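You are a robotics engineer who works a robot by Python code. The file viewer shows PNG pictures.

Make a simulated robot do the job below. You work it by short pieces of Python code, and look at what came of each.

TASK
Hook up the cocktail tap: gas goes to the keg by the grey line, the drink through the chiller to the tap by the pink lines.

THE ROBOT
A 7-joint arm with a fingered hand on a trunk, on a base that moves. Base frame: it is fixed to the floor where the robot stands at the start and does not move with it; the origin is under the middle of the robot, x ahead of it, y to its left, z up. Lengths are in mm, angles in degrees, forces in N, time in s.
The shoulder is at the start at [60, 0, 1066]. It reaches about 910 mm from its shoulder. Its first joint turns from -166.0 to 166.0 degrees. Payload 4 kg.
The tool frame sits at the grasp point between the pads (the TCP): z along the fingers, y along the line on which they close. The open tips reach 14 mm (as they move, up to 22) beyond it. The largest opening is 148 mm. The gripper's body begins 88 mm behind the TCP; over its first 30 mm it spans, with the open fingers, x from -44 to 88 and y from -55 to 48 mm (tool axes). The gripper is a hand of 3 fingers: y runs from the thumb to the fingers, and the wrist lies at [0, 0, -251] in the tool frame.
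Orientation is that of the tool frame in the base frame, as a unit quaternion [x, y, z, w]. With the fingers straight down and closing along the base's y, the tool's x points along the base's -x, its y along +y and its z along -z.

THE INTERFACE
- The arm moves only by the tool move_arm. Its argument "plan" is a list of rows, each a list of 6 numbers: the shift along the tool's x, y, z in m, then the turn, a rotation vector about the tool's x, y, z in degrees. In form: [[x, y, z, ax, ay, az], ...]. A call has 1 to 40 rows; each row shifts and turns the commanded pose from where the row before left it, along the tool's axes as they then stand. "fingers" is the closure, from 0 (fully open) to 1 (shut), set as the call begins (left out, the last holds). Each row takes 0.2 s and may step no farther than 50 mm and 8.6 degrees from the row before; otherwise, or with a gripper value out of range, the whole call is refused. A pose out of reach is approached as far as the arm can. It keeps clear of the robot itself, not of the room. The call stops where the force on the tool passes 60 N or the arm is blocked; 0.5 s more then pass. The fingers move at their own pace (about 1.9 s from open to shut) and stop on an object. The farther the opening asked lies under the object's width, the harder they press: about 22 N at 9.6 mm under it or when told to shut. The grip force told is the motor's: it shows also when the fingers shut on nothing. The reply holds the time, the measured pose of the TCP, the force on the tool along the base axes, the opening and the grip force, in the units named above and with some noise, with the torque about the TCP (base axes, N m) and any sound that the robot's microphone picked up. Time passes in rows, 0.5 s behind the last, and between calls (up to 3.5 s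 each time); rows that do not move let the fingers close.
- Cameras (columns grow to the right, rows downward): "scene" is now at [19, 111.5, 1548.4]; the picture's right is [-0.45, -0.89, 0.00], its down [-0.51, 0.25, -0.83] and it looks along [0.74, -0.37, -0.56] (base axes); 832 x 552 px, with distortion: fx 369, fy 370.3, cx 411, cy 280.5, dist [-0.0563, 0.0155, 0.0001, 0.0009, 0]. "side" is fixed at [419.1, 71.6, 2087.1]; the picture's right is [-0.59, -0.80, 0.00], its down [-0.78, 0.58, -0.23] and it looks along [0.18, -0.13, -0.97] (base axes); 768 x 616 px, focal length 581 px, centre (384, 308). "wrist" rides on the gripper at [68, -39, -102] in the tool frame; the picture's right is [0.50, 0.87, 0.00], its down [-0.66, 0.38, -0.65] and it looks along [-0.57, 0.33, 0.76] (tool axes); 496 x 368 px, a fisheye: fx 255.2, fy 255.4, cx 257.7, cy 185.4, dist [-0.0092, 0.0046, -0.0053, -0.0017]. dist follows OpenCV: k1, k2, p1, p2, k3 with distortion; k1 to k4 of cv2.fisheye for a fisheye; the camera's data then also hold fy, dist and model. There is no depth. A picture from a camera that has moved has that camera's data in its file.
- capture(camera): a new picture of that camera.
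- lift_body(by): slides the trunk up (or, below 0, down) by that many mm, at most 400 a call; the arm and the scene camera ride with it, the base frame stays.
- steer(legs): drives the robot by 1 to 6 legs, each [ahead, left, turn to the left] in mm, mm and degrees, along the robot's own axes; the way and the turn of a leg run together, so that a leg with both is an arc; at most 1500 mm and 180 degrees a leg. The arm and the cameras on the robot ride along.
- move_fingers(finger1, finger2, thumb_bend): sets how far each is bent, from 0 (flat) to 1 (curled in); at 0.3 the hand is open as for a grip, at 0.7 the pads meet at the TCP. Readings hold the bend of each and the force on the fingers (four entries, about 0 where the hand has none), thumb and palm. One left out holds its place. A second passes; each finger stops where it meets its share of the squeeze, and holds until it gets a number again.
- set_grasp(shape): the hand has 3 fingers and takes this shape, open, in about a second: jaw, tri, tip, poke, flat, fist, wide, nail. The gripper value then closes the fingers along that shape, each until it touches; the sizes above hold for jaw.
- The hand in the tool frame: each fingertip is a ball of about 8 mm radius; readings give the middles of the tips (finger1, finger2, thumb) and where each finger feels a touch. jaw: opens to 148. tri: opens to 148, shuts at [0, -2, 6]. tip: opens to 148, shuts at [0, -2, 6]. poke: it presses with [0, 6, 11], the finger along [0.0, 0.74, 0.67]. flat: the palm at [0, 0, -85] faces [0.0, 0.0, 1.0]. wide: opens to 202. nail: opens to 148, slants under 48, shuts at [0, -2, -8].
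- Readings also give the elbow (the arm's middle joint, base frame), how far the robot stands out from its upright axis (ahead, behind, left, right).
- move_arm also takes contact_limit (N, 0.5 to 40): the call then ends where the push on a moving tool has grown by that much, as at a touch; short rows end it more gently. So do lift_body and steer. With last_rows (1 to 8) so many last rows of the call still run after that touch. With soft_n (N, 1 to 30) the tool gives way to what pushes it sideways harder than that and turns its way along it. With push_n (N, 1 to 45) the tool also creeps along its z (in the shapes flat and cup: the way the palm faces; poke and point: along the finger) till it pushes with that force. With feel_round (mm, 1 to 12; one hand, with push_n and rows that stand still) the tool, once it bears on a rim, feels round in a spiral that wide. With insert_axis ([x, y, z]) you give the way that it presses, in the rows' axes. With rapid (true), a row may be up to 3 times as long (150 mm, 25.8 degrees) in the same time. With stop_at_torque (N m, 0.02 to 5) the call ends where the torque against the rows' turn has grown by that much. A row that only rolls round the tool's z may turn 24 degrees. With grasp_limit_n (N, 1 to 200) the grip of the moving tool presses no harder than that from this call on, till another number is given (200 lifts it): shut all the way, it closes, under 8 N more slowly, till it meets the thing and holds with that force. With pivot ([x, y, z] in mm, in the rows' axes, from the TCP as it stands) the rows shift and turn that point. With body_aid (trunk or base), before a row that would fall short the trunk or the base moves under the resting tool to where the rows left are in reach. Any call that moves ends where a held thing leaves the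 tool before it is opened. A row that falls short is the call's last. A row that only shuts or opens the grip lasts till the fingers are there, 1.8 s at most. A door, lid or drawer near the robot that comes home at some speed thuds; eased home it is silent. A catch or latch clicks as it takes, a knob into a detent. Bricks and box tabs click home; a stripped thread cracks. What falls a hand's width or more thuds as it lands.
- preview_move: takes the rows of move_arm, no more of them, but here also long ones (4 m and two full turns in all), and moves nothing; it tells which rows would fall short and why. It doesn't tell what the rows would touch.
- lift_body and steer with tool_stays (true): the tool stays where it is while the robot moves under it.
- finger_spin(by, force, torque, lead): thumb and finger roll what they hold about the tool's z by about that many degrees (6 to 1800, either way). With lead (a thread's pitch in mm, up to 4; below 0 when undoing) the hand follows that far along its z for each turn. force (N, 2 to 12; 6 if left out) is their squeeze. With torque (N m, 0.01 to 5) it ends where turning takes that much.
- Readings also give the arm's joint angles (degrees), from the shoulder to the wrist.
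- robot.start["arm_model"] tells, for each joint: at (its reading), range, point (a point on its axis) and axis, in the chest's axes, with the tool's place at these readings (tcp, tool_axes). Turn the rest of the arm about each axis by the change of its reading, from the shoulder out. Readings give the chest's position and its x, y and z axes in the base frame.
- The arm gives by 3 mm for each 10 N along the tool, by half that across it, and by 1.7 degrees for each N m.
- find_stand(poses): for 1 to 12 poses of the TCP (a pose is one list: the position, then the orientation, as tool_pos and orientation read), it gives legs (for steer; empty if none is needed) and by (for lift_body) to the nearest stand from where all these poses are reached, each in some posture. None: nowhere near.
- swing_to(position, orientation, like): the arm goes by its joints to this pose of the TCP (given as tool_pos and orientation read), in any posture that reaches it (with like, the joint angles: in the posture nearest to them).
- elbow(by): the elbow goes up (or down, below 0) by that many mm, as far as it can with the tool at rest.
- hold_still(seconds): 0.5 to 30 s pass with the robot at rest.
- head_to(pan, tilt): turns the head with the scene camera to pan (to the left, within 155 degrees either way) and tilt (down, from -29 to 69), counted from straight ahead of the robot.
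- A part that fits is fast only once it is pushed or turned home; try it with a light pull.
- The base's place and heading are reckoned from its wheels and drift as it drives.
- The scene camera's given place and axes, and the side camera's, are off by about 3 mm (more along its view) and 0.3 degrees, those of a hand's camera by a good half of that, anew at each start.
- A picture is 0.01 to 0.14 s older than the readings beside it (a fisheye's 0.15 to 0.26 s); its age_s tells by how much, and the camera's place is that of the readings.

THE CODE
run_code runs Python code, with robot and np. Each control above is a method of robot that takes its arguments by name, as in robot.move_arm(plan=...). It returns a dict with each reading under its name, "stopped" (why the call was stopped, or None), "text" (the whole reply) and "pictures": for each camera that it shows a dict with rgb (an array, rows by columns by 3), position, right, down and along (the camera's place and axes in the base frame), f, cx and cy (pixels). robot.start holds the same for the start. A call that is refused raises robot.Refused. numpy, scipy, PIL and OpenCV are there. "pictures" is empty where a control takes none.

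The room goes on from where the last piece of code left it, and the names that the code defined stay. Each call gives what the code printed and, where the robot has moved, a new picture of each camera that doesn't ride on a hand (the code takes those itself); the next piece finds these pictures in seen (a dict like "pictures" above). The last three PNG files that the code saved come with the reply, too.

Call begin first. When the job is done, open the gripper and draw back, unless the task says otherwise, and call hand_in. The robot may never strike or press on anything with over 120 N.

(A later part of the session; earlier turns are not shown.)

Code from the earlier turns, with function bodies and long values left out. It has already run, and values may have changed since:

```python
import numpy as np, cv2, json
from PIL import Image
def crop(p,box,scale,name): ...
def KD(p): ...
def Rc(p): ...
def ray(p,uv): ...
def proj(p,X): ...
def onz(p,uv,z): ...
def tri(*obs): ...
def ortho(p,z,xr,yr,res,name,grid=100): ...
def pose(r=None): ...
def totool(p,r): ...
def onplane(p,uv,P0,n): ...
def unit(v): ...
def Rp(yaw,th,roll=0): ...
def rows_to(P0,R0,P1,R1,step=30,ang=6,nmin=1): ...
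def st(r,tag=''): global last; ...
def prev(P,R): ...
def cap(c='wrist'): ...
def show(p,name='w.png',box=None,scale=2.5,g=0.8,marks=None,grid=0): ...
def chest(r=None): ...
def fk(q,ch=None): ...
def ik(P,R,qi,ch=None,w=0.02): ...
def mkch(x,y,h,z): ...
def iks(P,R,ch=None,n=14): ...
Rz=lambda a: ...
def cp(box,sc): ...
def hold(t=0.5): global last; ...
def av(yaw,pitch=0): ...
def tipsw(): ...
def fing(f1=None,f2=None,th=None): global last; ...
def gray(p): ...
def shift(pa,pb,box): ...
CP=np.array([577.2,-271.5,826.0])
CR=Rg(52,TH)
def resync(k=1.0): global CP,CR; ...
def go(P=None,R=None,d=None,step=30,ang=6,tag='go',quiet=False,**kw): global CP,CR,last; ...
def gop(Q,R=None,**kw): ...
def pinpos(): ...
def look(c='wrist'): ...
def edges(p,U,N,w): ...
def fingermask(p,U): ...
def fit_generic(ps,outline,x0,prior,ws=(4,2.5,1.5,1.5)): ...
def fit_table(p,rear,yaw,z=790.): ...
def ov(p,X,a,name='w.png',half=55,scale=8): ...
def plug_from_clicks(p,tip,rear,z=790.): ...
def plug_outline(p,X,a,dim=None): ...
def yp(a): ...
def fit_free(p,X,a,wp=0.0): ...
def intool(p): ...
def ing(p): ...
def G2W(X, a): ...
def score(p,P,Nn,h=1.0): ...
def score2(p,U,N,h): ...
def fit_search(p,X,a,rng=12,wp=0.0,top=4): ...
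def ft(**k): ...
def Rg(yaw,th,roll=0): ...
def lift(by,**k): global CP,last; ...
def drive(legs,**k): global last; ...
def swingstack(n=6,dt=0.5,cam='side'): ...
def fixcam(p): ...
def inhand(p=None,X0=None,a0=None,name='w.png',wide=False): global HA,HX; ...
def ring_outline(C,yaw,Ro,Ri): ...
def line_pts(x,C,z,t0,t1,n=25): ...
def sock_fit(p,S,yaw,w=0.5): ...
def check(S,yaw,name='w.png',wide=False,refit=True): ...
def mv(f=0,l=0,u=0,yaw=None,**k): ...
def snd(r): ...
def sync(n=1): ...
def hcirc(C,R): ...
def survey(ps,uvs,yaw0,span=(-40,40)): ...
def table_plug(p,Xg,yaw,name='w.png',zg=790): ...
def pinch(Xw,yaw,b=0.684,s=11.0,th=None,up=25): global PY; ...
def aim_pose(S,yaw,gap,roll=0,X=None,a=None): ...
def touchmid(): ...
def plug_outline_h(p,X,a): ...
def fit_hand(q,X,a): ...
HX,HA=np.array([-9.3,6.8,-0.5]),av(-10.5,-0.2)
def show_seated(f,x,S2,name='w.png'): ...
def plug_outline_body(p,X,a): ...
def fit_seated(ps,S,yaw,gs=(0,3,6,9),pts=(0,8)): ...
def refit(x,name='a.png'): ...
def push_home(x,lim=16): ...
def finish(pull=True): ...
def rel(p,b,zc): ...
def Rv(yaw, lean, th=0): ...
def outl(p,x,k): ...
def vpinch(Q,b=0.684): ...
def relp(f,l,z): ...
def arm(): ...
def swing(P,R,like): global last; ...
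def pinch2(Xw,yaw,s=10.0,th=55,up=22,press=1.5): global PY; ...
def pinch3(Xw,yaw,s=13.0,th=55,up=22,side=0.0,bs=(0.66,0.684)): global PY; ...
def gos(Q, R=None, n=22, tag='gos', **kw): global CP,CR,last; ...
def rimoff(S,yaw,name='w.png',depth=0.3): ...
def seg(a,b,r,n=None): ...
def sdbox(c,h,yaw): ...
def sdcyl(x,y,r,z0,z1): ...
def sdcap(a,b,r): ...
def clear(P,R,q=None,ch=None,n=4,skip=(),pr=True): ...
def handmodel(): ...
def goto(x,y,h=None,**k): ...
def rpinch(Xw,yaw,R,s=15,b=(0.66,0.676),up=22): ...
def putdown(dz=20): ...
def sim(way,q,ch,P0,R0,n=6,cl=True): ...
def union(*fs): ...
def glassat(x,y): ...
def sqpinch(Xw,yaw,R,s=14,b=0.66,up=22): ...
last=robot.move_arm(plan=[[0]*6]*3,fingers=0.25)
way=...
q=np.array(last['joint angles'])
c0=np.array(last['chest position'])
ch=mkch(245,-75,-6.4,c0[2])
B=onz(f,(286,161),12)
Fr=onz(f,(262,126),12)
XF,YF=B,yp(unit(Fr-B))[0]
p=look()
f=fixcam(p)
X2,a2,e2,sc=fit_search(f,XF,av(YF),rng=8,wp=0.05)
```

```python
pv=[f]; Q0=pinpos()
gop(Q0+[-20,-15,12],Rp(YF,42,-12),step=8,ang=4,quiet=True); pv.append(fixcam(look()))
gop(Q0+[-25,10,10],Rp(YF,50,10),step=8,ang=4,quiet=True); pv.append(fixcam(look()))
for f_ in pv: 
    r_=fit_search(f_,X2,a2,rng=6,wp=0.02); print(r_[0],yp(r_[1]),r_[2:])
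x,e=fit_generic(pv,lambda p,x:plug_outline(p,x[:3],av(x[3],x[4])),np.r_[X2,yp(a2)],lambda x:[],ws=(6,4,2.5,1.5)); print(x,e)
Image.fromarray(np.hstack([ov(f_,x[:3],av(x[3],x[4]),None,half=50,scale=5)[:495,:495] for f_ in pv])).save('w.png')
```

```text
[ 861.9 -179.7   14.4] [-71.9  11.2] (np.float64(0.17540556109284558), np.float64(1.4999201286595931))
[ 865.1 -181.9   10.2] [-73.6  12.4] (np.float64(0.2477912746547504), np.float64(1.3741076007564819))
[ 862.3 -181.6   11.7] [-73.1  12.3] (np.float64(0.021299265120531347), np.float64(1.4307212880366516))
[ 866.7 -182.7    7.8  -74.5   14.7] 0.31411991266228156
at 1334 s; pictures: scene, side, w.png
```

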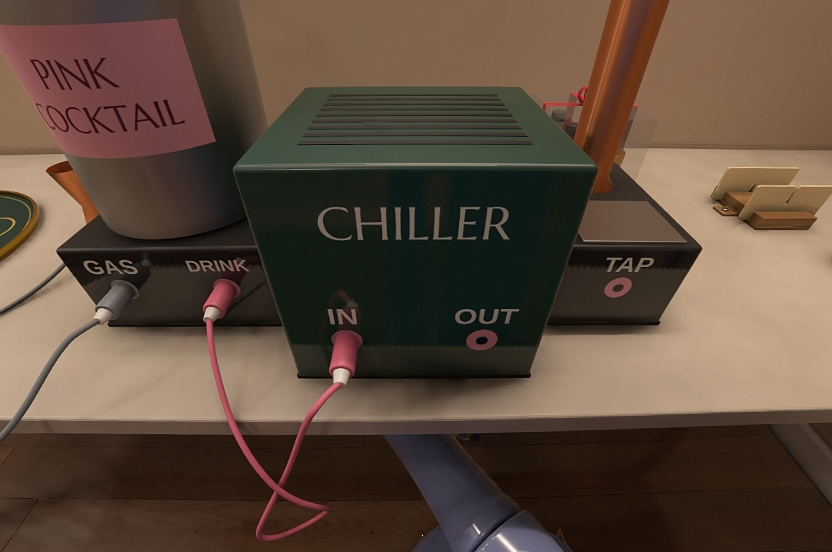

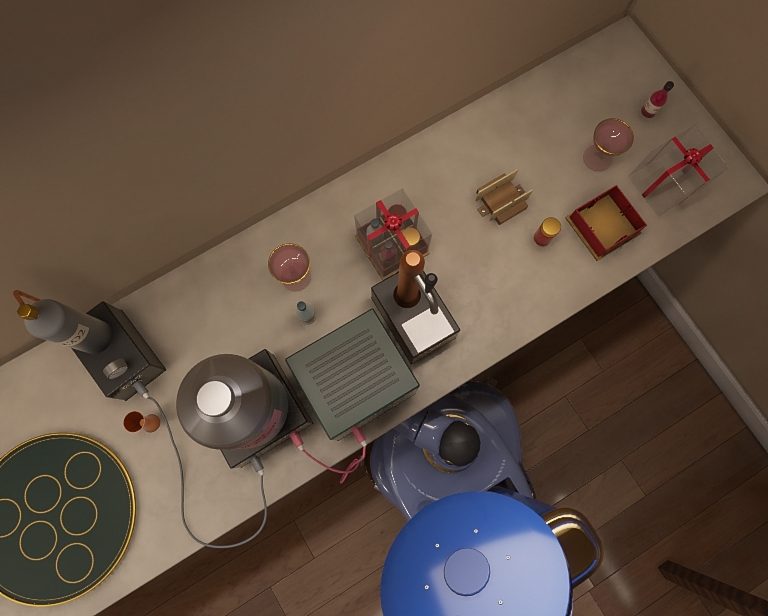

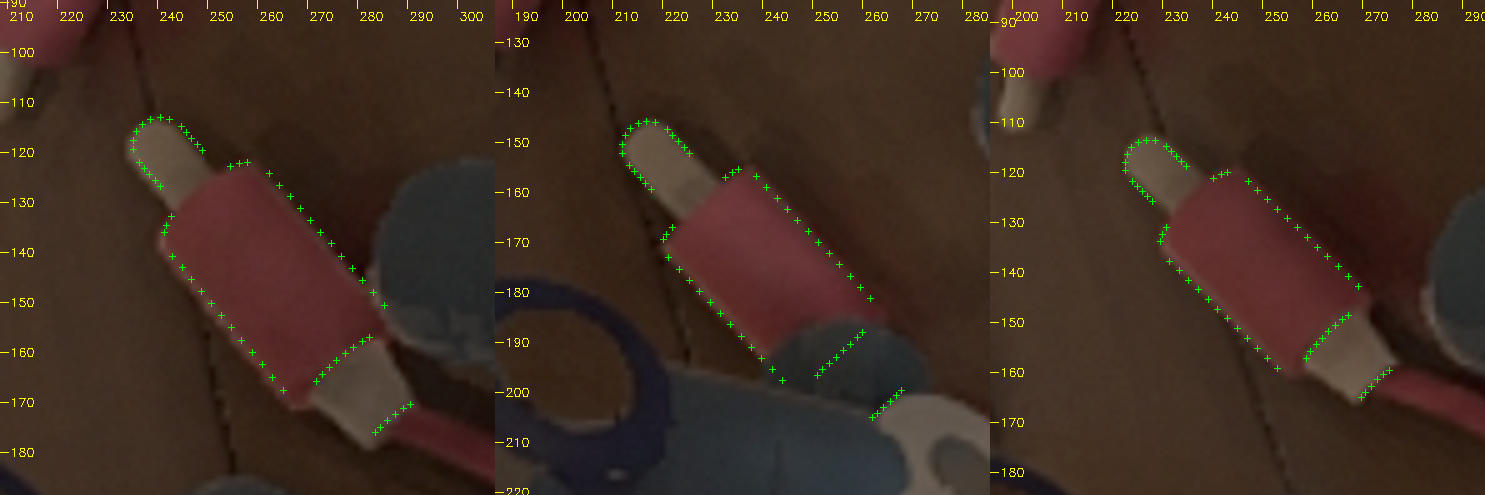

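```python
XF=np.array([864.0,-181.4,12.5]); YF=-73.
R=Rp(-70,47,0); q=np.array(last['joint angles']); sim([(XF+12*av(YF)+[0,0,-4],R)],q,chest(),CP,CR)
Q=XF+12*av(YF)
gop(Q+[0,0,26],R,step=6,ang=3,quiet=True,contact_limit=3)
gop(Q+[0,0,9],step=3,quiet=True,contact_limit=3)
fing(0.625,0.625,None)
r=gop(Q+[0,0,-9],step=0.7,contact_limit=1.3); print(last.get('touch'),pinpos())
go(d=[0,0,2.2],quiet=True); hold(); print(last['finger forces'])
fing(0.66,0.66,None); print(last.get('touch'))
go(d=[0,0,12],step=2); print(last['fingertips'],last.get('touch'))
inhand(X0=np.array([-11,0,-2.]),a0=av(0,8),wide=True)
```

```text
[ 868. -193.    8.] [-17. 105.  -8.  47. -66.  44. -41.] 0.0 el [616. -28. 455.] wr [805. -22. 190.] d 635.0   upper-apron 85, upper-counter 85, upper-loop 120
fing [0.62, 0.62, 1.0] [[20.4, 11.6, 6.4], [-19.4, 11.9, 5.5], [-0.2, 27.8, -38.3]] ff [0.0, 0.1, 0.0, 0.0, 0.1, 0.0] grip 0.1 F [1.2, -0.5, 0.0]
go P [868.1, -194.7, 21.0] err [-0.1 -0.1  6.7] [ 0.1 -0.  -0.1] F [-1.0, -0.2, 0.6] ff [0.1, 0.9, 0.1, 0.0, 0.0, 0.0] stop stopped in row 19: the force on the tool changed by as much as was asked; the commanded pose now lies on the row's line, as far along as the tool got
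[None, [-16.2, 14.1, 15.1], None] [ 867.5 -192.9   10.2]
[0.0, 0.0, 0.0, 0.0, 0.1, 0.0]
fing [0.65, 0.66, 1.0] [[15.2, 7.9, 6.5], [-13.9, 7.1, 4.7], [-0.2, 27.8, -38.3]] ff [7.4, 7.4, 0.1, 0.0, 0.0, 0.0] grip 7.7 F [1.0, -0.1, -0.9]
[[8.8, 7.0, 6.1], [-8.3, 7.3, 6.5], None]
go P [867.4, -194.3, 34.7] err [-0.7  0.4 -0.5] [ 0.  0. -0.] F [0.6, -0.2, 0.2] ff [7.5, 7.4, 0.0, 0.0, 0.0, 0.0] stop None
[[15.2, 7.9, 6.5], [-13.9, 7.1, 4.7], [-0.2, 27.8, -38.3]] [[9.3, 8.0, 5.7], [-8.5, 6.8, 5.9], None]
t 1349.6 in hand: rear [-9.4  0.7 -1.9] yaw,pitch [-4.6 22.9] tip [30.  -2.5 14.8] res 0.139 score 1.4 ff [7.5, 7.4]
at 1350 s; pictures: scene, side, w.png
```

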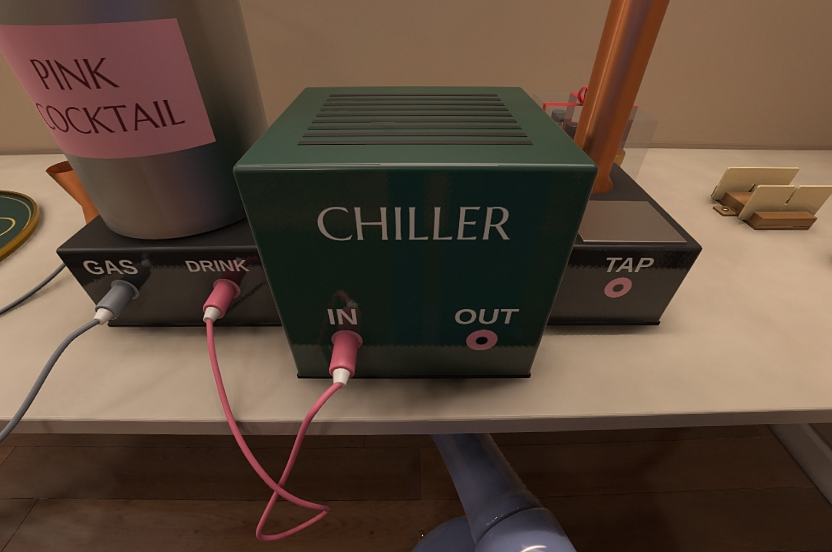

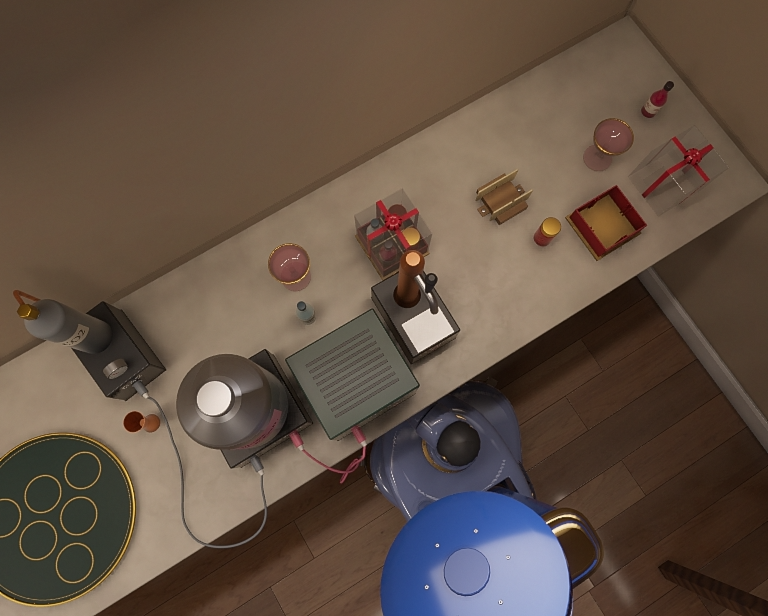

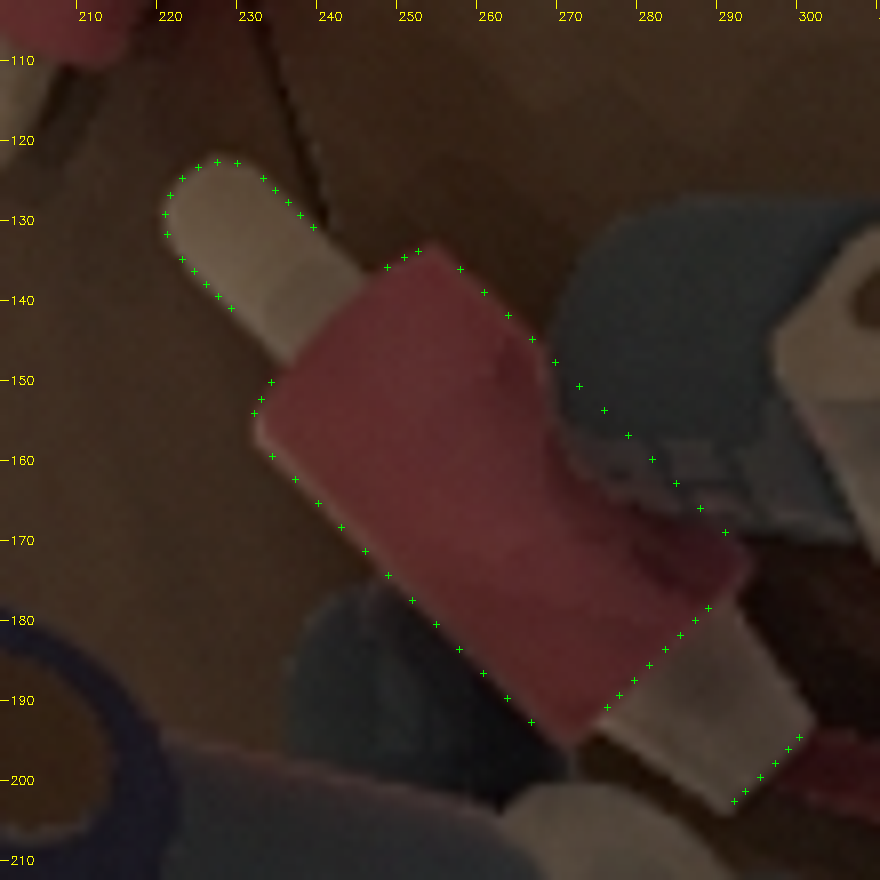

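```python
gos([800,-205,32],Rp(-72,45),n=10)
goto(60,-170,contact_limit=8); print(last['finger forces'])
goto(-70,-270,contact_limit=8); print(last['finger forces']); arm()
gos([400,-480,30],Rp(-88,34),n=12); arm()
p=look(); inhand(p,X0=HX,a0=HA,name=None); show(p,'w.png',scale=1.5,g=0.6)
```

```text
gos P [800.1, -206.4, 42.1] err [-0.6  0.8 -0.6] [-0.   0.   0.2] ff [7.5, 7.4] tips [[15.2, 7.9, 6.5], [-13.9, 7.1, 4.7]] stop None
base [59.3, -170.3, -6.8] tool [617.2, -305.6, 40.8] stop None ff [7.5, 7.5, 0.1, 0.0, 0.0, 0.0]
[7.5, 7.5, 0.1, 0.0, 0.0, 0.0]
base [-70.2, -268.5, -6.9] tool [488.0, -406.7, 41.5] stop None ff [7.5, 7.5, 0.0, 0.0, 0.0, 0.0]
[7.5, 7.5, 0.0, 0.0, 0.0, 0.0]
q [-23.3  93.8 -15.1  74.6 -71.1  31.8 -22.3] elbow [313.8, -190.7, 516.9] wrist [ 432. -238.  219.] chest [-69.5, -270.1, 575.8] out [604.0, 340.0, 329.0, 307.0]
gos P [400.0, -484.2, 40.3] err [-0.1  0.1  0.2] [ 0.2 -0.1 -0. ] ff [7.5, 7.5] tips [[14.6, 9.0, 5.9], [-13.9, 7.1, 4.7]] stop None
q [-12.7  87.8 -17.6  88.3 -70.8  17.2 -16.7] elbow [328.7, -253.9, 552.5] wrist [ 395. -344.  249.] chest [-69.5, -270.1, 575.8] out [541.0, 340.0, 329.0, 307.0]
t 1364.9 in hand: rear [-9.9  1.2 -2.2] yaw,pitch [-8.6 24.7] tip [28.7 -4.6 15.7] res 0.061 score 1.34 ff [7.6, 7.5]
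at 1365 s; pictures: scene, side, w.png
```

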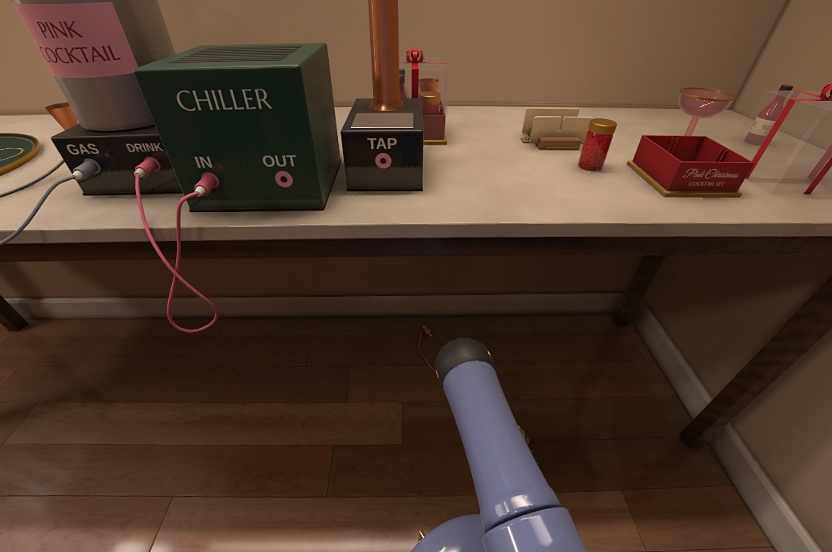

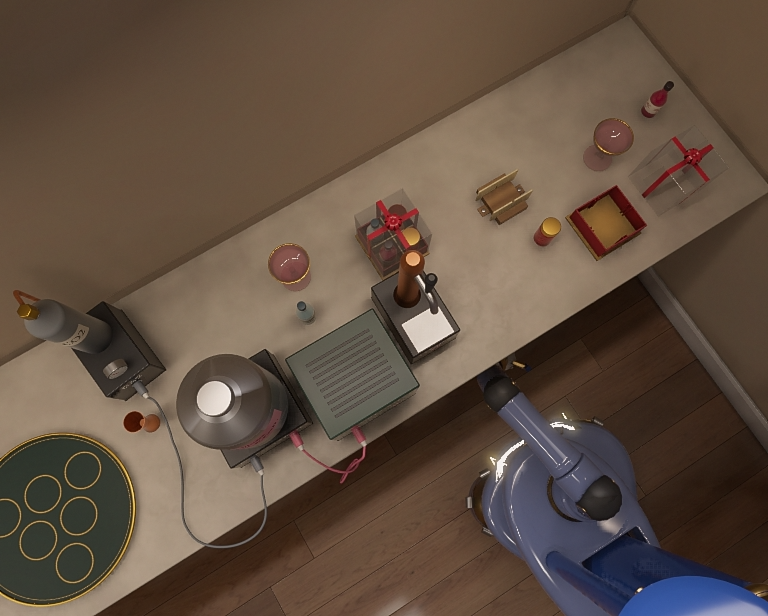

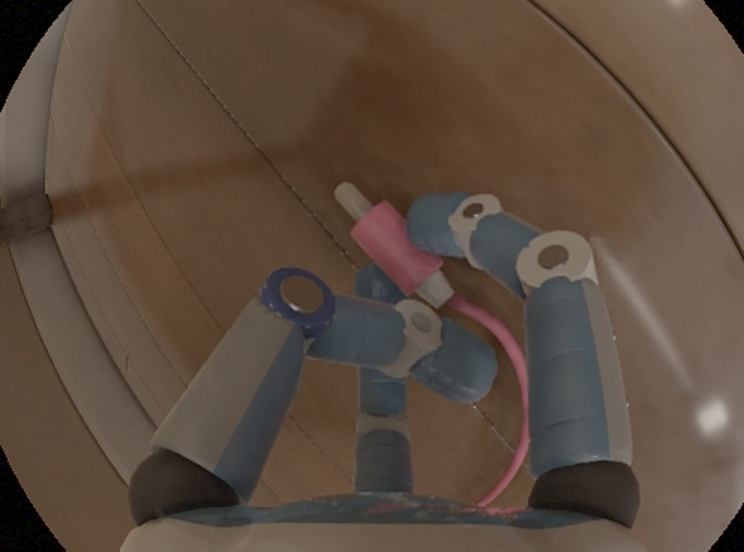

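```python
putdown(24)
gop(pinpos()+[-8,22,28],Rp(-95,52),step=6,ang=4,quiet=True)
p=look(); f=fixcam(p)
X2,a2,e2,sc=fit_search(f,np.array([401,-470,11.]),av(-97,5),rng=22,wp=0.03); print(X2,yp(a2),e2,sc)
show(f,'w.png',scale=2,g=0.6,marks=proj(f,plug_outline(f,X2,a2)[0]),grid=50)
```

```text
go P [400.2, -482.1, 18.3] err [0.1 2.2 2.2] [ 0.2 -0.3 -0.1] F [-0.5, 1.1, 5.8] ff [5.2, 6.5, 0.0, 0.0, 0.2, 0.1] stop stopped in row 24: the force on the tool changed by as much as was asked; the commanded pose now lies on the row's line, as far along as the tool got
[ 400.1 -477.8    8.2]
fing [0.67, 0.62, 1.0] [[11.0, 8.1, 6.0], [-20.1, 11.3, 5.7], [-0.2, 27.8, -38.3]] ff [2.5, 4.3, 0.0, 0.0, 0.0, 0.0] grip 3.6 F [-1.0, -1.7, 1.6]
fing [0.62, 0.62, 1.0] [[17.8, 12.6, 5.0], [-21.4, 10.8, 6.1], [-0.2, 27.8, -38.3]] ff [3.2, 0.0, 0.0, 0.1, 0.0, 0.0] grip 2.0 F [0.3, -2.2, 3.4]
[ 401.2 -462.5   11.2] [-104.4    6.7] 0.07570699609145692 1.4600818110368565
at 1377 s; pictures: scene, side, w.png
```

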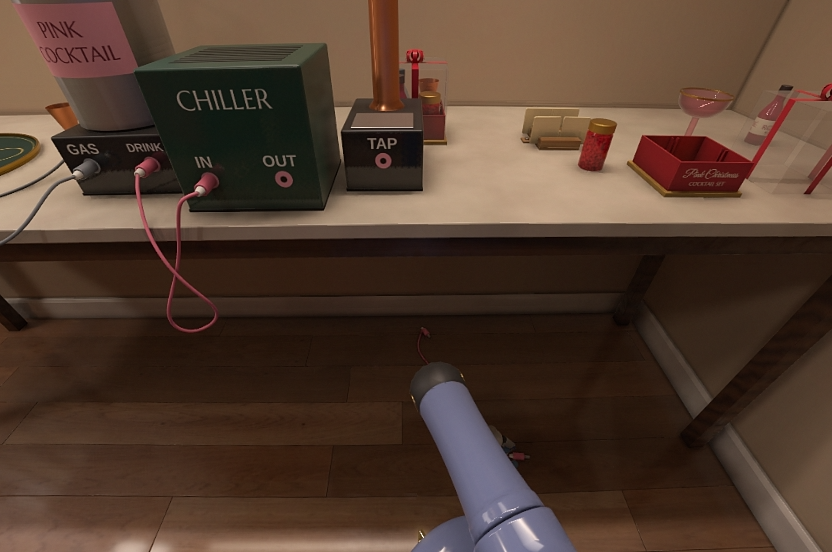

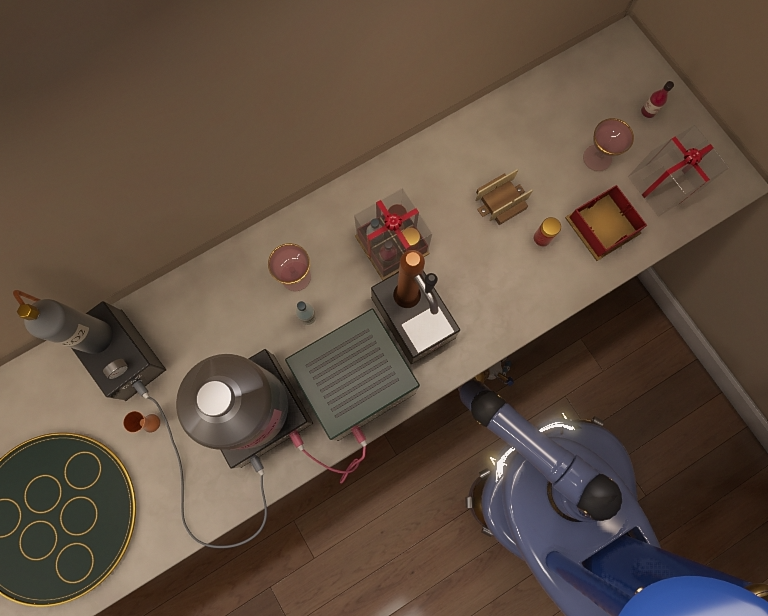

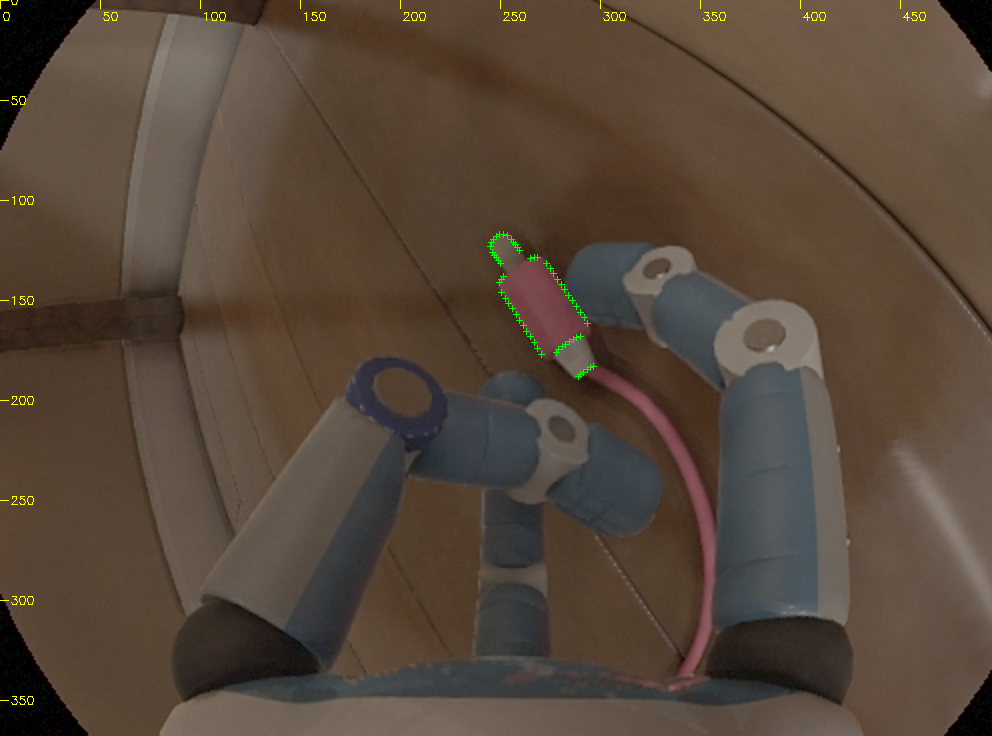

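```python
XF,YF=X2.copy(),yp(a2)[0]
gop(XF-16*av(YF)-12*av(YF+90)+[0,0,25],Rp(YF,56),step=8,contact_limit=3); arm()
p=look(); f=fixcam(p)
X3,a3,e2,sc=fit_search(f,XF,a2,rng=8,wp=0.03); print(X3,yp(a3),e2,sc)
XF=0.5*(XF+X3); YF=0.5*(YF+yp(a3)[0]); pit=0.5*(yp(a2)[1]+yp(a3)[1])
Q=XF+12.5*av(YF); R=Rp(YF,56)
gop(Q+[0,0,24],R,step=6,ang=3,quiet=True,contact_limit=3)
gop(Q+[0,0,9],step=3,quiet=True,contact_limit=3)
fing(0.628,0.628,None)
r=gop(Q+[0,0,-9],step=0.6,contact_limit=1.3); print(last.get('touch'),pinpos())
go(d=[0,0,0.7+12.5*np.sin(np.radians(max(pit,0)))*0.6],quiet=True); hold(); print(last['finger forces'])
if max(last['finger forces'][:2])>0.25: go(d=[0,0,0.6],quiet=True); hold(); print(last['finger forces'])
fing(0.66,0.66,None); print(last.get('touch'))
go(d=[0,0,12],step=2); print(last['fingertips'],last.get('touch'))
inhand(X0=np.array([-11,0,-2.]),a0=av(0,6),wide=True)
```

```text
go P [392.9, -444.9, 47.9] err [-0.6 -0.8  0.7] [-0.   0.1  0.1] F [-0.5, 0.3, 0.1] ff [0.0, 0.0, 0.1, 0.0, 0.0, 0.1] stop None
q [-17.1  99.3  -8.6  64.3 -50.8  57.7 -21.9] elbow [311.4, -223.3, 488.3] wrist [ 444. -242.  189.] chest [-69.5, -270.0, 575.8] out [561.0, 340.0, 329.0, 307.0]
[ 401.9 -462.4   10.6] [-104.4    6.7] 0.015550257907638726 1.4729711580784814
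fing [0.62, 0.62, 1.0] [[19.4, 11.4, 6.4], [-19.5, 11.0, 5.7], [-0.2, 27.8, -38.3]] ff [0.0, 0.0, 0.0, 0.0, 0.1, 0.0] grip 0.0 F [-0.3, 0.5, 0.4]
go P [397.8, -474.6, 20.7] err [-0.6  0.1  7.8] [-0.   0.1  0.2] F [-0.1, -0.6, 1.5] ff [0.5, 0.7, 0.1, 0.1, 0.1, 0.1] stop stopped in row 18: the force on the tool changed by as much as was asked; the commanded pose now lies on the row's line, as far along as the tool got
[[22.5, 18.0, 11.5], [-22.6, 18.3, 10.4], None] [ 397.8 -474.4    9.7]
[0.0, 0.0, 0.0, 0.0, 0.1, 0.1]
fing [0.65, 0.65, 1.0] [[14.5, 9.7, 7.0], [-14.4, 7.9, 6.8], [-0.2, 27.8, -38.3]] ff [5.3, 5.4, 0.0, 0.0, 0.1, 0.0] grip 5.5 F [-0.6, -0.3, 1.7]
[[9.4, 10.4, 7.3], [-9.3, 8.6, 6.8], None]
go P [398.4, -475.9, 36.6] err [ 0.6 -1.3  2.3] [-0.  0. -0.] F [0.4, -0.2, -0.5] ff [5.3, 5.4, 0.0, 0.0, 0.1, 0.0] stop None
[[13.8, 8.9, 6.1], [-14.4, 7.9, 6.8], [-0.2, 27.8, -38.3]] [[9.6, 10.2, 8.2], [-8.1, 9.3, 6.7], None]
t 1391.7 in hand: rear [-10.7   0.4  -2.4] yaw,pitch [-2.9  6.3] tip [32.  -1.8  2.4] res 0.052 score 1.32 ff [5.3, 5.3]
at 1392 s; pictures: scene, side, w.png
```

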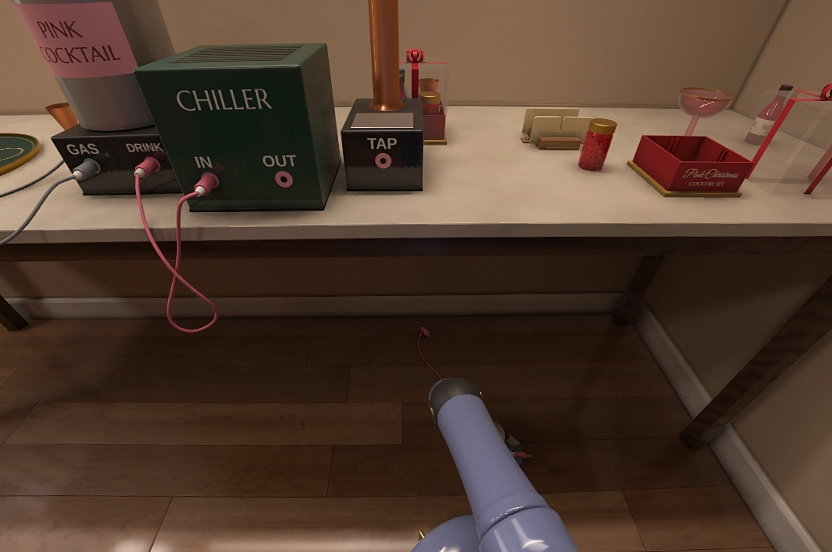

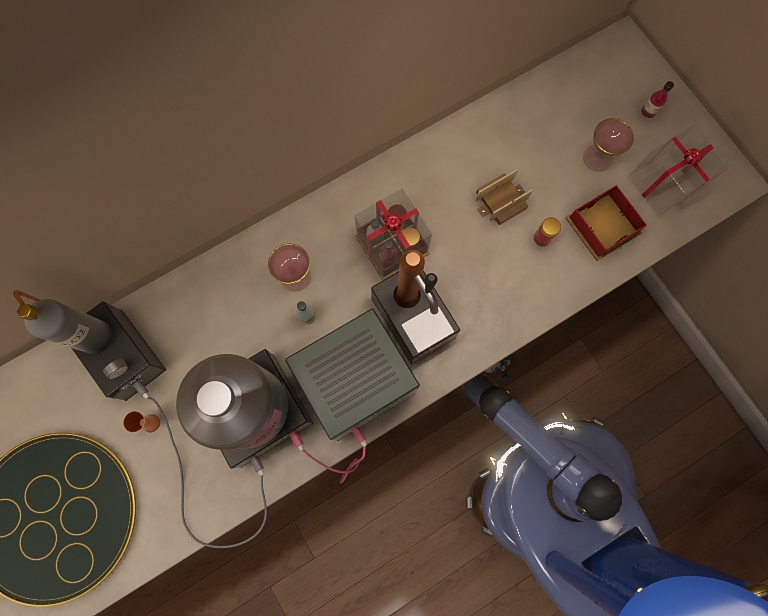

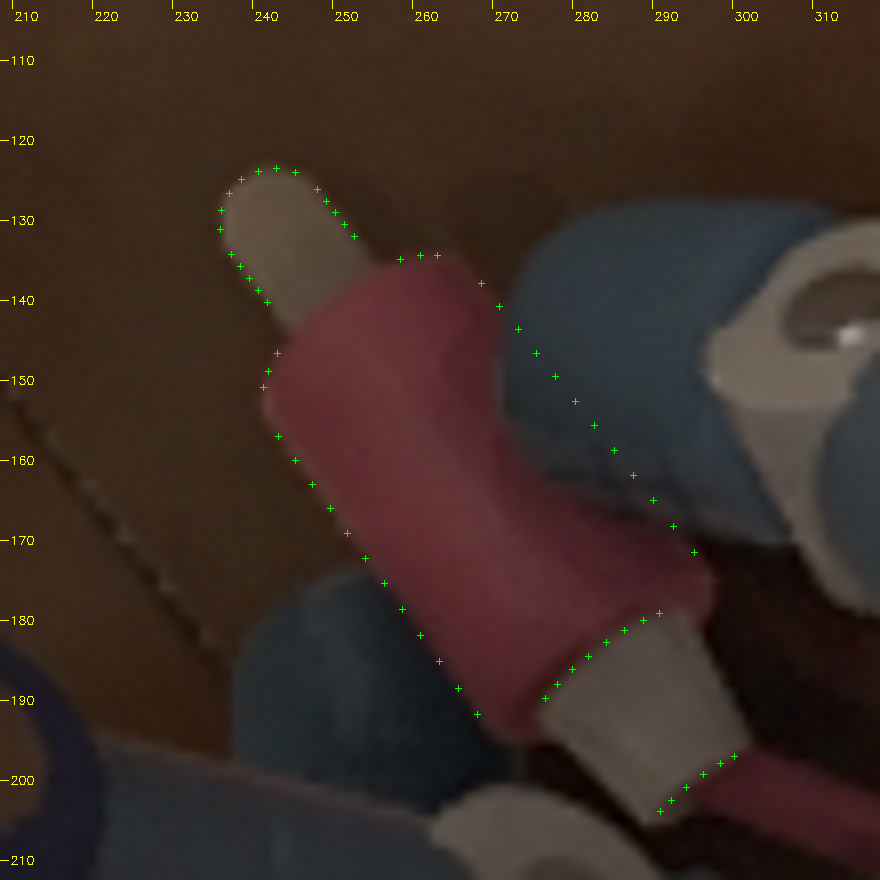

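```python
fing(0.668,0.668,None); print(last.get('touch'))
hold(2)
inhand(X0=HX,a0=HA); print(last['fingertips'],last.get('touch'))
```

```text
fing [0.66, 0.65, 1.0] [[13.6, 7.9, 6.2], [-14.4, 8.5, 5.3], [-0.2, 27.8, -38.3]] ff [4.2, 4.3, 0.1, 0.0, 0.1, 0.0] grip 4.2 F [-0.2, 0.1, -0.5]
[[9.0, 8.6, 6.7], [-9.8, 9.3, 6.5], None]
t 1395.6 in hand: rear [-11.   -0.1  -2. ] yaw,pitch [-1.4  9.4] tip [31.4 -1.1  5. ] res 0.078 score 1.29 ff [4.1, 4.3]
[[13.6, 7.9, 6.2], [-14.4, 8.5, 5.3], [-0.2, 27.8, -38.3]] [[9.5, 9.2, 6.5], [-8.6, 8.5, 6.9], None]
at 1396 s; pictures: scene, side, w.png
```

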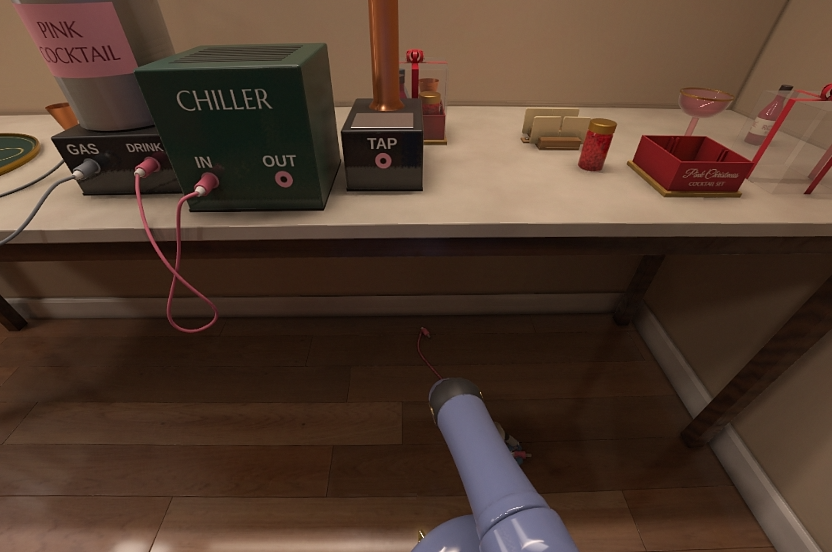

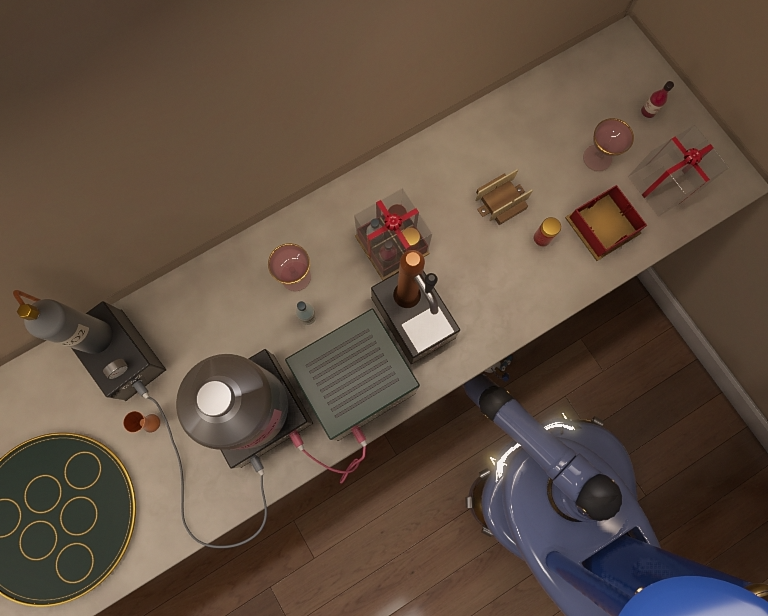

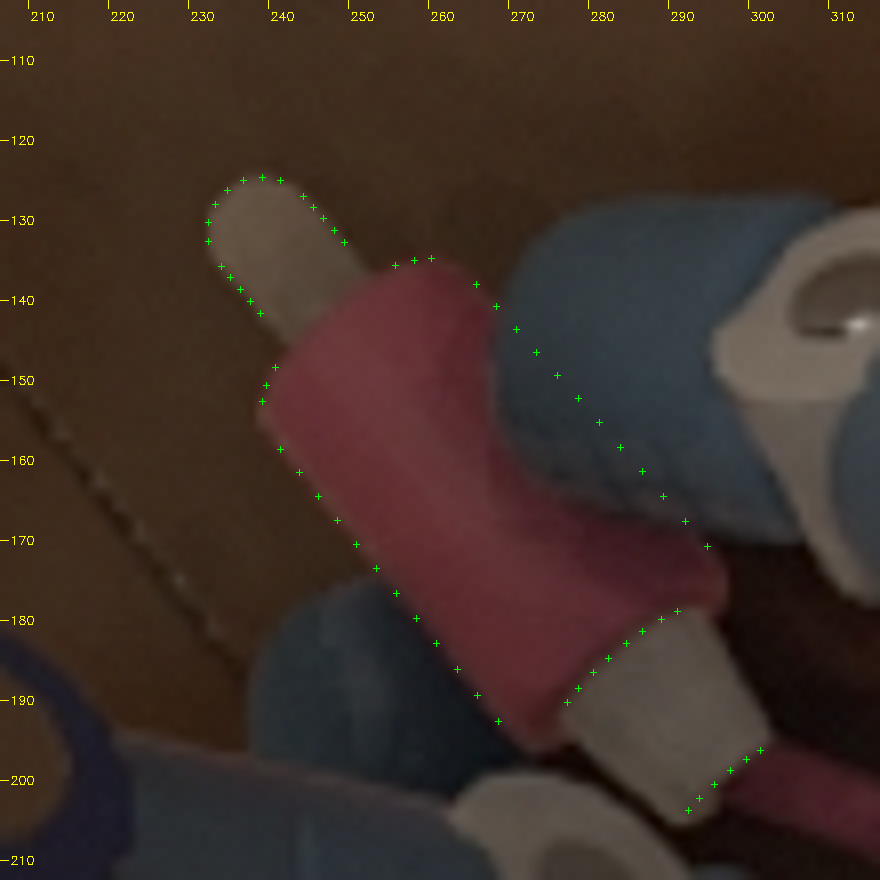

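```python
fing(0.686,0.686,None); print(last.get('touch'))
hold(2)
inhand(X0=HX,a0=HA); print(last['fingertips'],last.get('touch'))
```

```text
fing [0.64, 0.66, 1.0] [[16.4, 9.8, 7.0], [-11.5, 5.1, 8.4], [-0.2, 27.8, -38.3]] ff [6.6, 6.6, 0.0, 0.0, 0.0, 0.0] grip 6.4 F [-0.1, 0.1, 0.1]
[[10.0, 9.5, 7.7], [-6.4, 5.9, 8.6], None]
t 1399.9 in hand: rear [-8.1  0.6 -3. ] yaw,pitch [-3.8 17. ] tip [32.9 -2.2  9.6] res 0.074 score 0.7 ff [6.5, 6.6]
[[16.4, 9.8, 7.0], [-11.5, 5.1, 8.4], [-0.2, 27.8, -38.3]] [[9.6, 8.8, 8.5], [-7.5, 6.1, 8.2], None]
at 1400 s; pictures: scene, side, w.png
```

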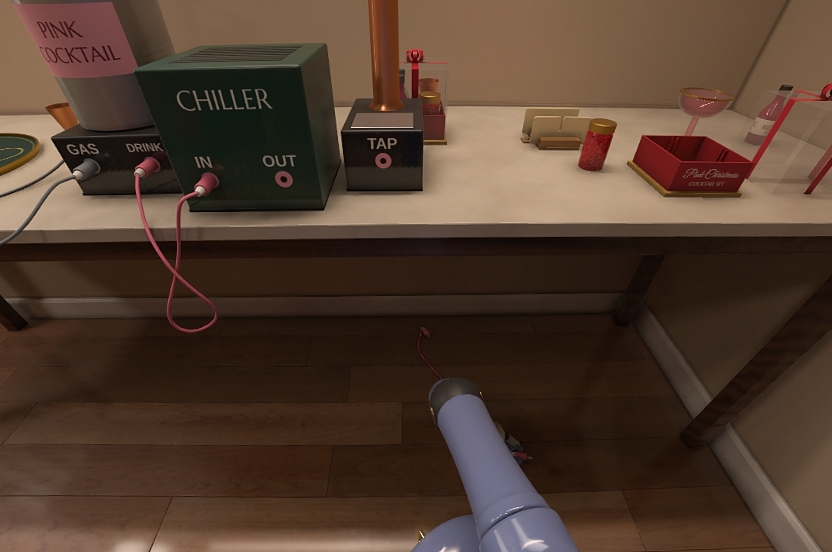

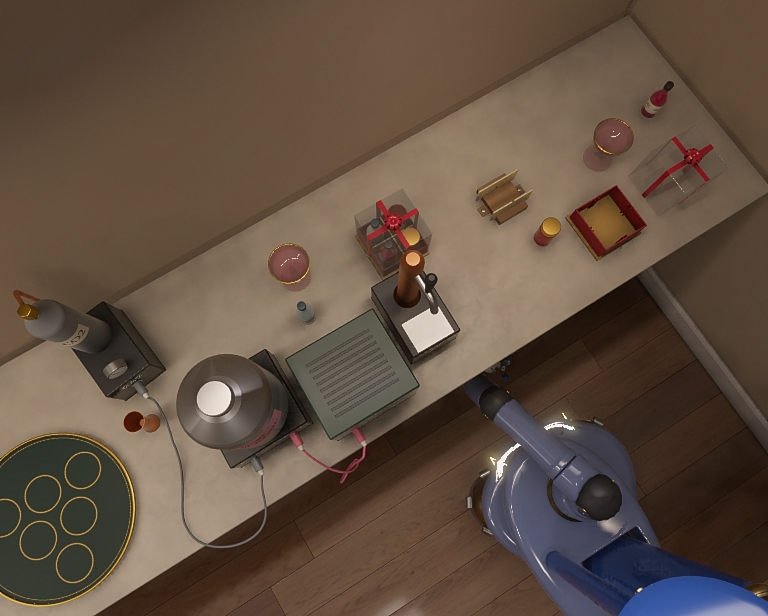

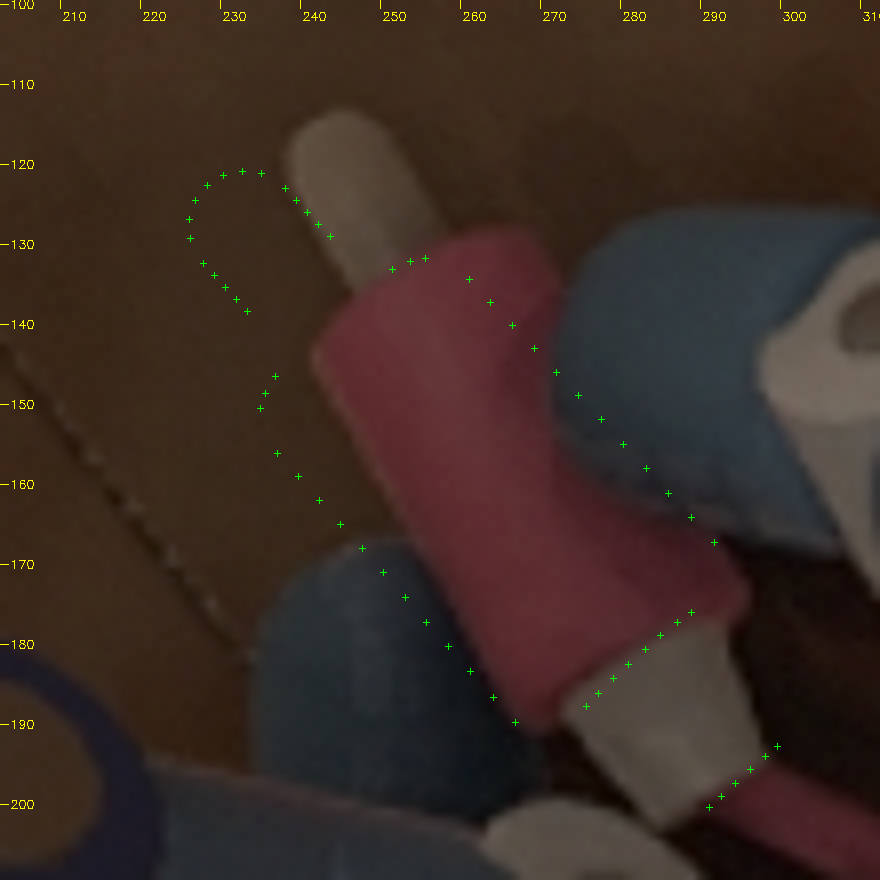

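```python
r=go(d=[0,0,-14],step=0.6,contact_limit=1.0); print(pinpos())
go(d=[0,0,0.9],quiet=True)
fing(0.625,0.635,None); fing(0.61,0.61,None)
go(d=[0,0,20],step=5,quiet=True)
gop(XF-16*av(YF)-12*av(YF+90)+[0,0,25],Rp(YF,56),step=8,contact_limit=3)
p=look(); f=fixcam(p)
X2,a2,e2,sc=fit_search(f,XF,av(YF-6,5),rng=14,wp=0.03); print(X2,yp(a2),e2,sc)
ov(f,X2,a2,'a.png',half=60,scale=6)
```

```text
go P [397.9, -474.2, 22.5] err [0.1 0.4 2.2] [-0.  0. -0.] F [-0.2, 0.5, 1.0] ff [6.5, 6.6, 0.0, 0.0, 0.0, 0.0] stop stopped in row 24: the force on the tool changed by as much as was asked; the commanded pose now lies on the row's line, as far along as the tool got
[ 397.9 -474.    11.5]
fing [0.62, 0.63, 1.0] [[20.2, 10.7, 6.4], [-18.6, 10.0, 6.8], [-0.2, 27.8, -38.3]] ff [0.0, 0.1, 0.0, 0.0, 0.0, 0.1] grip 0.0 F [0.0, -0.5, -0.5]
fing [0.61, 0.61, 1.0] [[21.1, 11.9, 6.7], [-21.3, 12.1, 5.8], [-0.2, 27.8, -38.3]] ff [0.0, 0.1, 0.1, 0.1, 0.1, 0.0] grip 0.0 F [0.2, 0.3, 0.0]
go P [396.1, -444.8, 45.5] err [ 2.2 -0.7 -1.4] [-0.  -0.   0.1] F [-0.8, -0.1, 0.2] ff [0.1, 0.0, 0.1, 0.0, 0.1, 0.0] stop None
[ 402.  -464.7   12.1] [-109.4    6.2] 0.0113921997970067 1.499983361793926
at 1412 s; pictures: scene, side, a.png
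```

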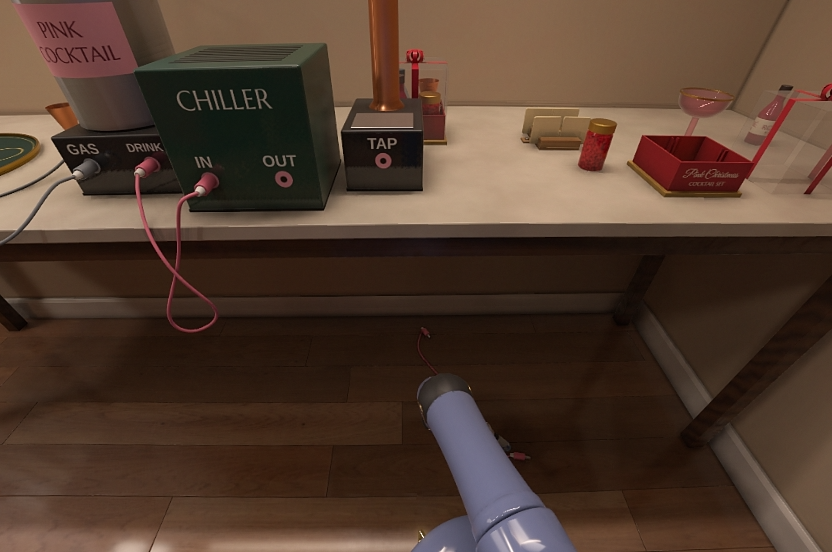

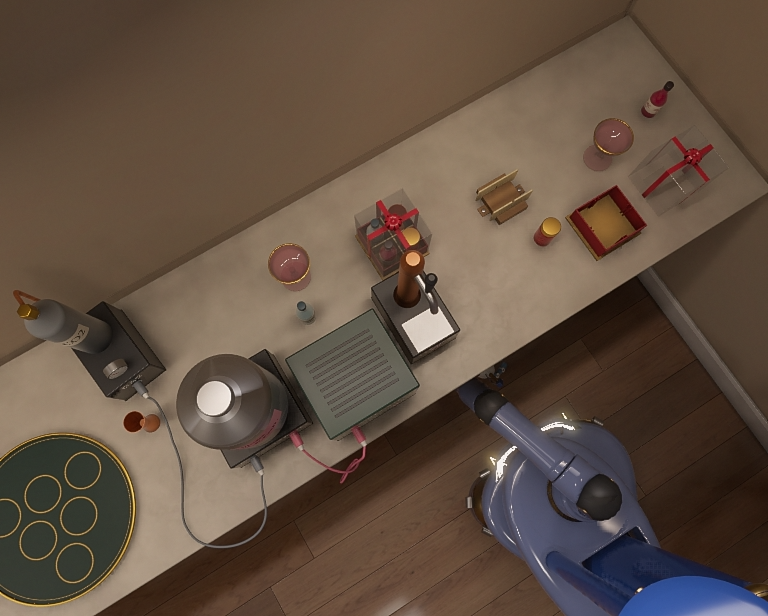

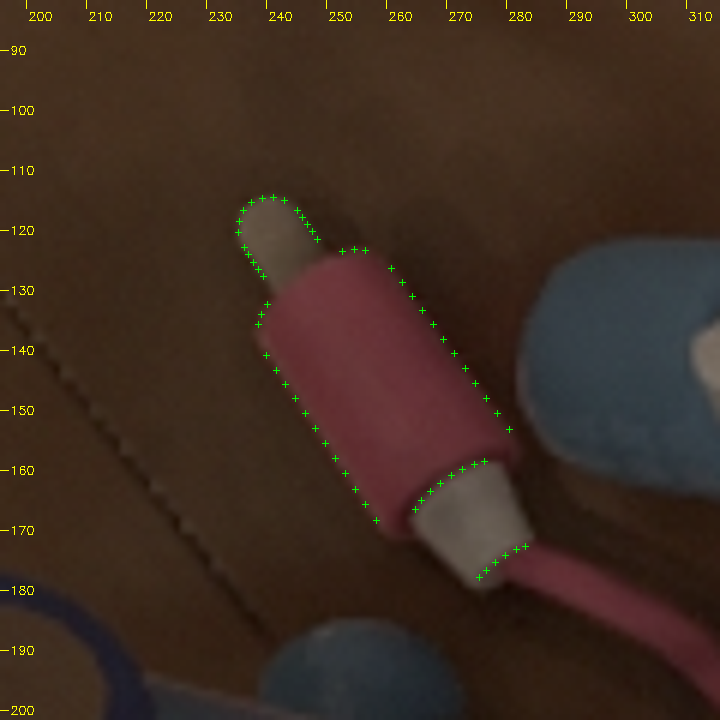

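```python
def pinch4(XF,YF,pit=0,b=0.664,s=12.5,th=56):
    Q=XF+s*av(YF); R=Rp(YF,th)
    gop(Q+[0,0,24],R,step=6,ang=3,quiet=True,contact_limit=3)
    gop(Q+[0,0,9],step=3,quiet=True,contact_limit=3)
    fing(0.628,0.628,None)
    r=gop(Q+[0,0,-9],step=0.6,contact_limit=1.3); print(last.get('touch'),pinpos())
    go(d=[0,0,0.8+s*np.sin(np.radians(max(pit,0)))],quiet=True); hold(); print(last['finger forces'])
    if max(last['finger forces'][:2])>0.25: go(d=[0,0,0.6],quiet=True); hold(); print(last['finger forces'])
    fing(b,b,None); print(last.get('touch'))
    go(d=[0,0,12],step=2); print(last['fingertips'],last.get('touch'))
    inhand(X0=np.array([-11,0,-1.]),a0=av(0,pit),wide=True)
XF,YF=X2.copy(),yp(a2)[0]
pinch4(XF,YF,6,b=0.665)
```

```text
fing [0.62, 0.62, 0.99] [[20.5, 11.8, 5.9], [-19.2, 11.2, 5.9], [-0.2, 27.8, -38.3]] ff [0.0, 0.0, 0.1, 0.1, 0.1, 0.0] grip 0.1 F [0.4, -0.7, 0.7]
go P [398.8, -476.2, 20.4] err [1.  0.5 6.3] [-0.3  0.3  0. ] F [-0.7, -0.2, 5.1] ff [2.9, 2.0, 0.1, 0.0, 0.0, 0.0] stop stopped in row 21: the force on the tool changed by as much as was asked; the commanded pose now lies on the row's line, as far along as the tool got
[[23.2, 19.5, 11.1], [-21.8, 19.2, 10.9], None] [ 398.8 -476.1    9.4]
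[0.0, 0.0, 0.0, 0.0, 0.1, 0.1]
fing [0.66, 0.65, 1.0] [[13.5, 7.2, 5.5], [-15.2, 6.8, 6.5], [-0.2, 27.8, -38.3]] ff [5.9, 6.1, 0.0, 0.1, 0.1, 0.0] grip 6.4 F [-0.7, 0.2, 0.2]
[[8.1, 7.8, 5.2], [-9.7, 8.2, 5.4], None]
go P [398.3, -475.1, 35.2] err [-0.5  1.1  0.7] [ 0.1 -0.1  0.2] F [-0.3, -0.5, 0.2] ff [5.9, 6.1, 0.0, 0.0, 0.0, 0.0] stop None
[[13.5, 7.2, 5.5], [-15.2, 6.8, 6.5], [-0.2, 27.8, -38.3]] [[8.2, 8.0, 5.7], [-10.1, 8.0, 6.4], None]
t 1426.6 in hand: rear [-9.4  1.3 -0.9] yaw,pitch [-3.9  6.9] tip [33.2 -1.5  4.3] res 0.084 score 1.25 ff [5.9, 6.2]
at 1427 s; pictures: scene, side, w.png
```

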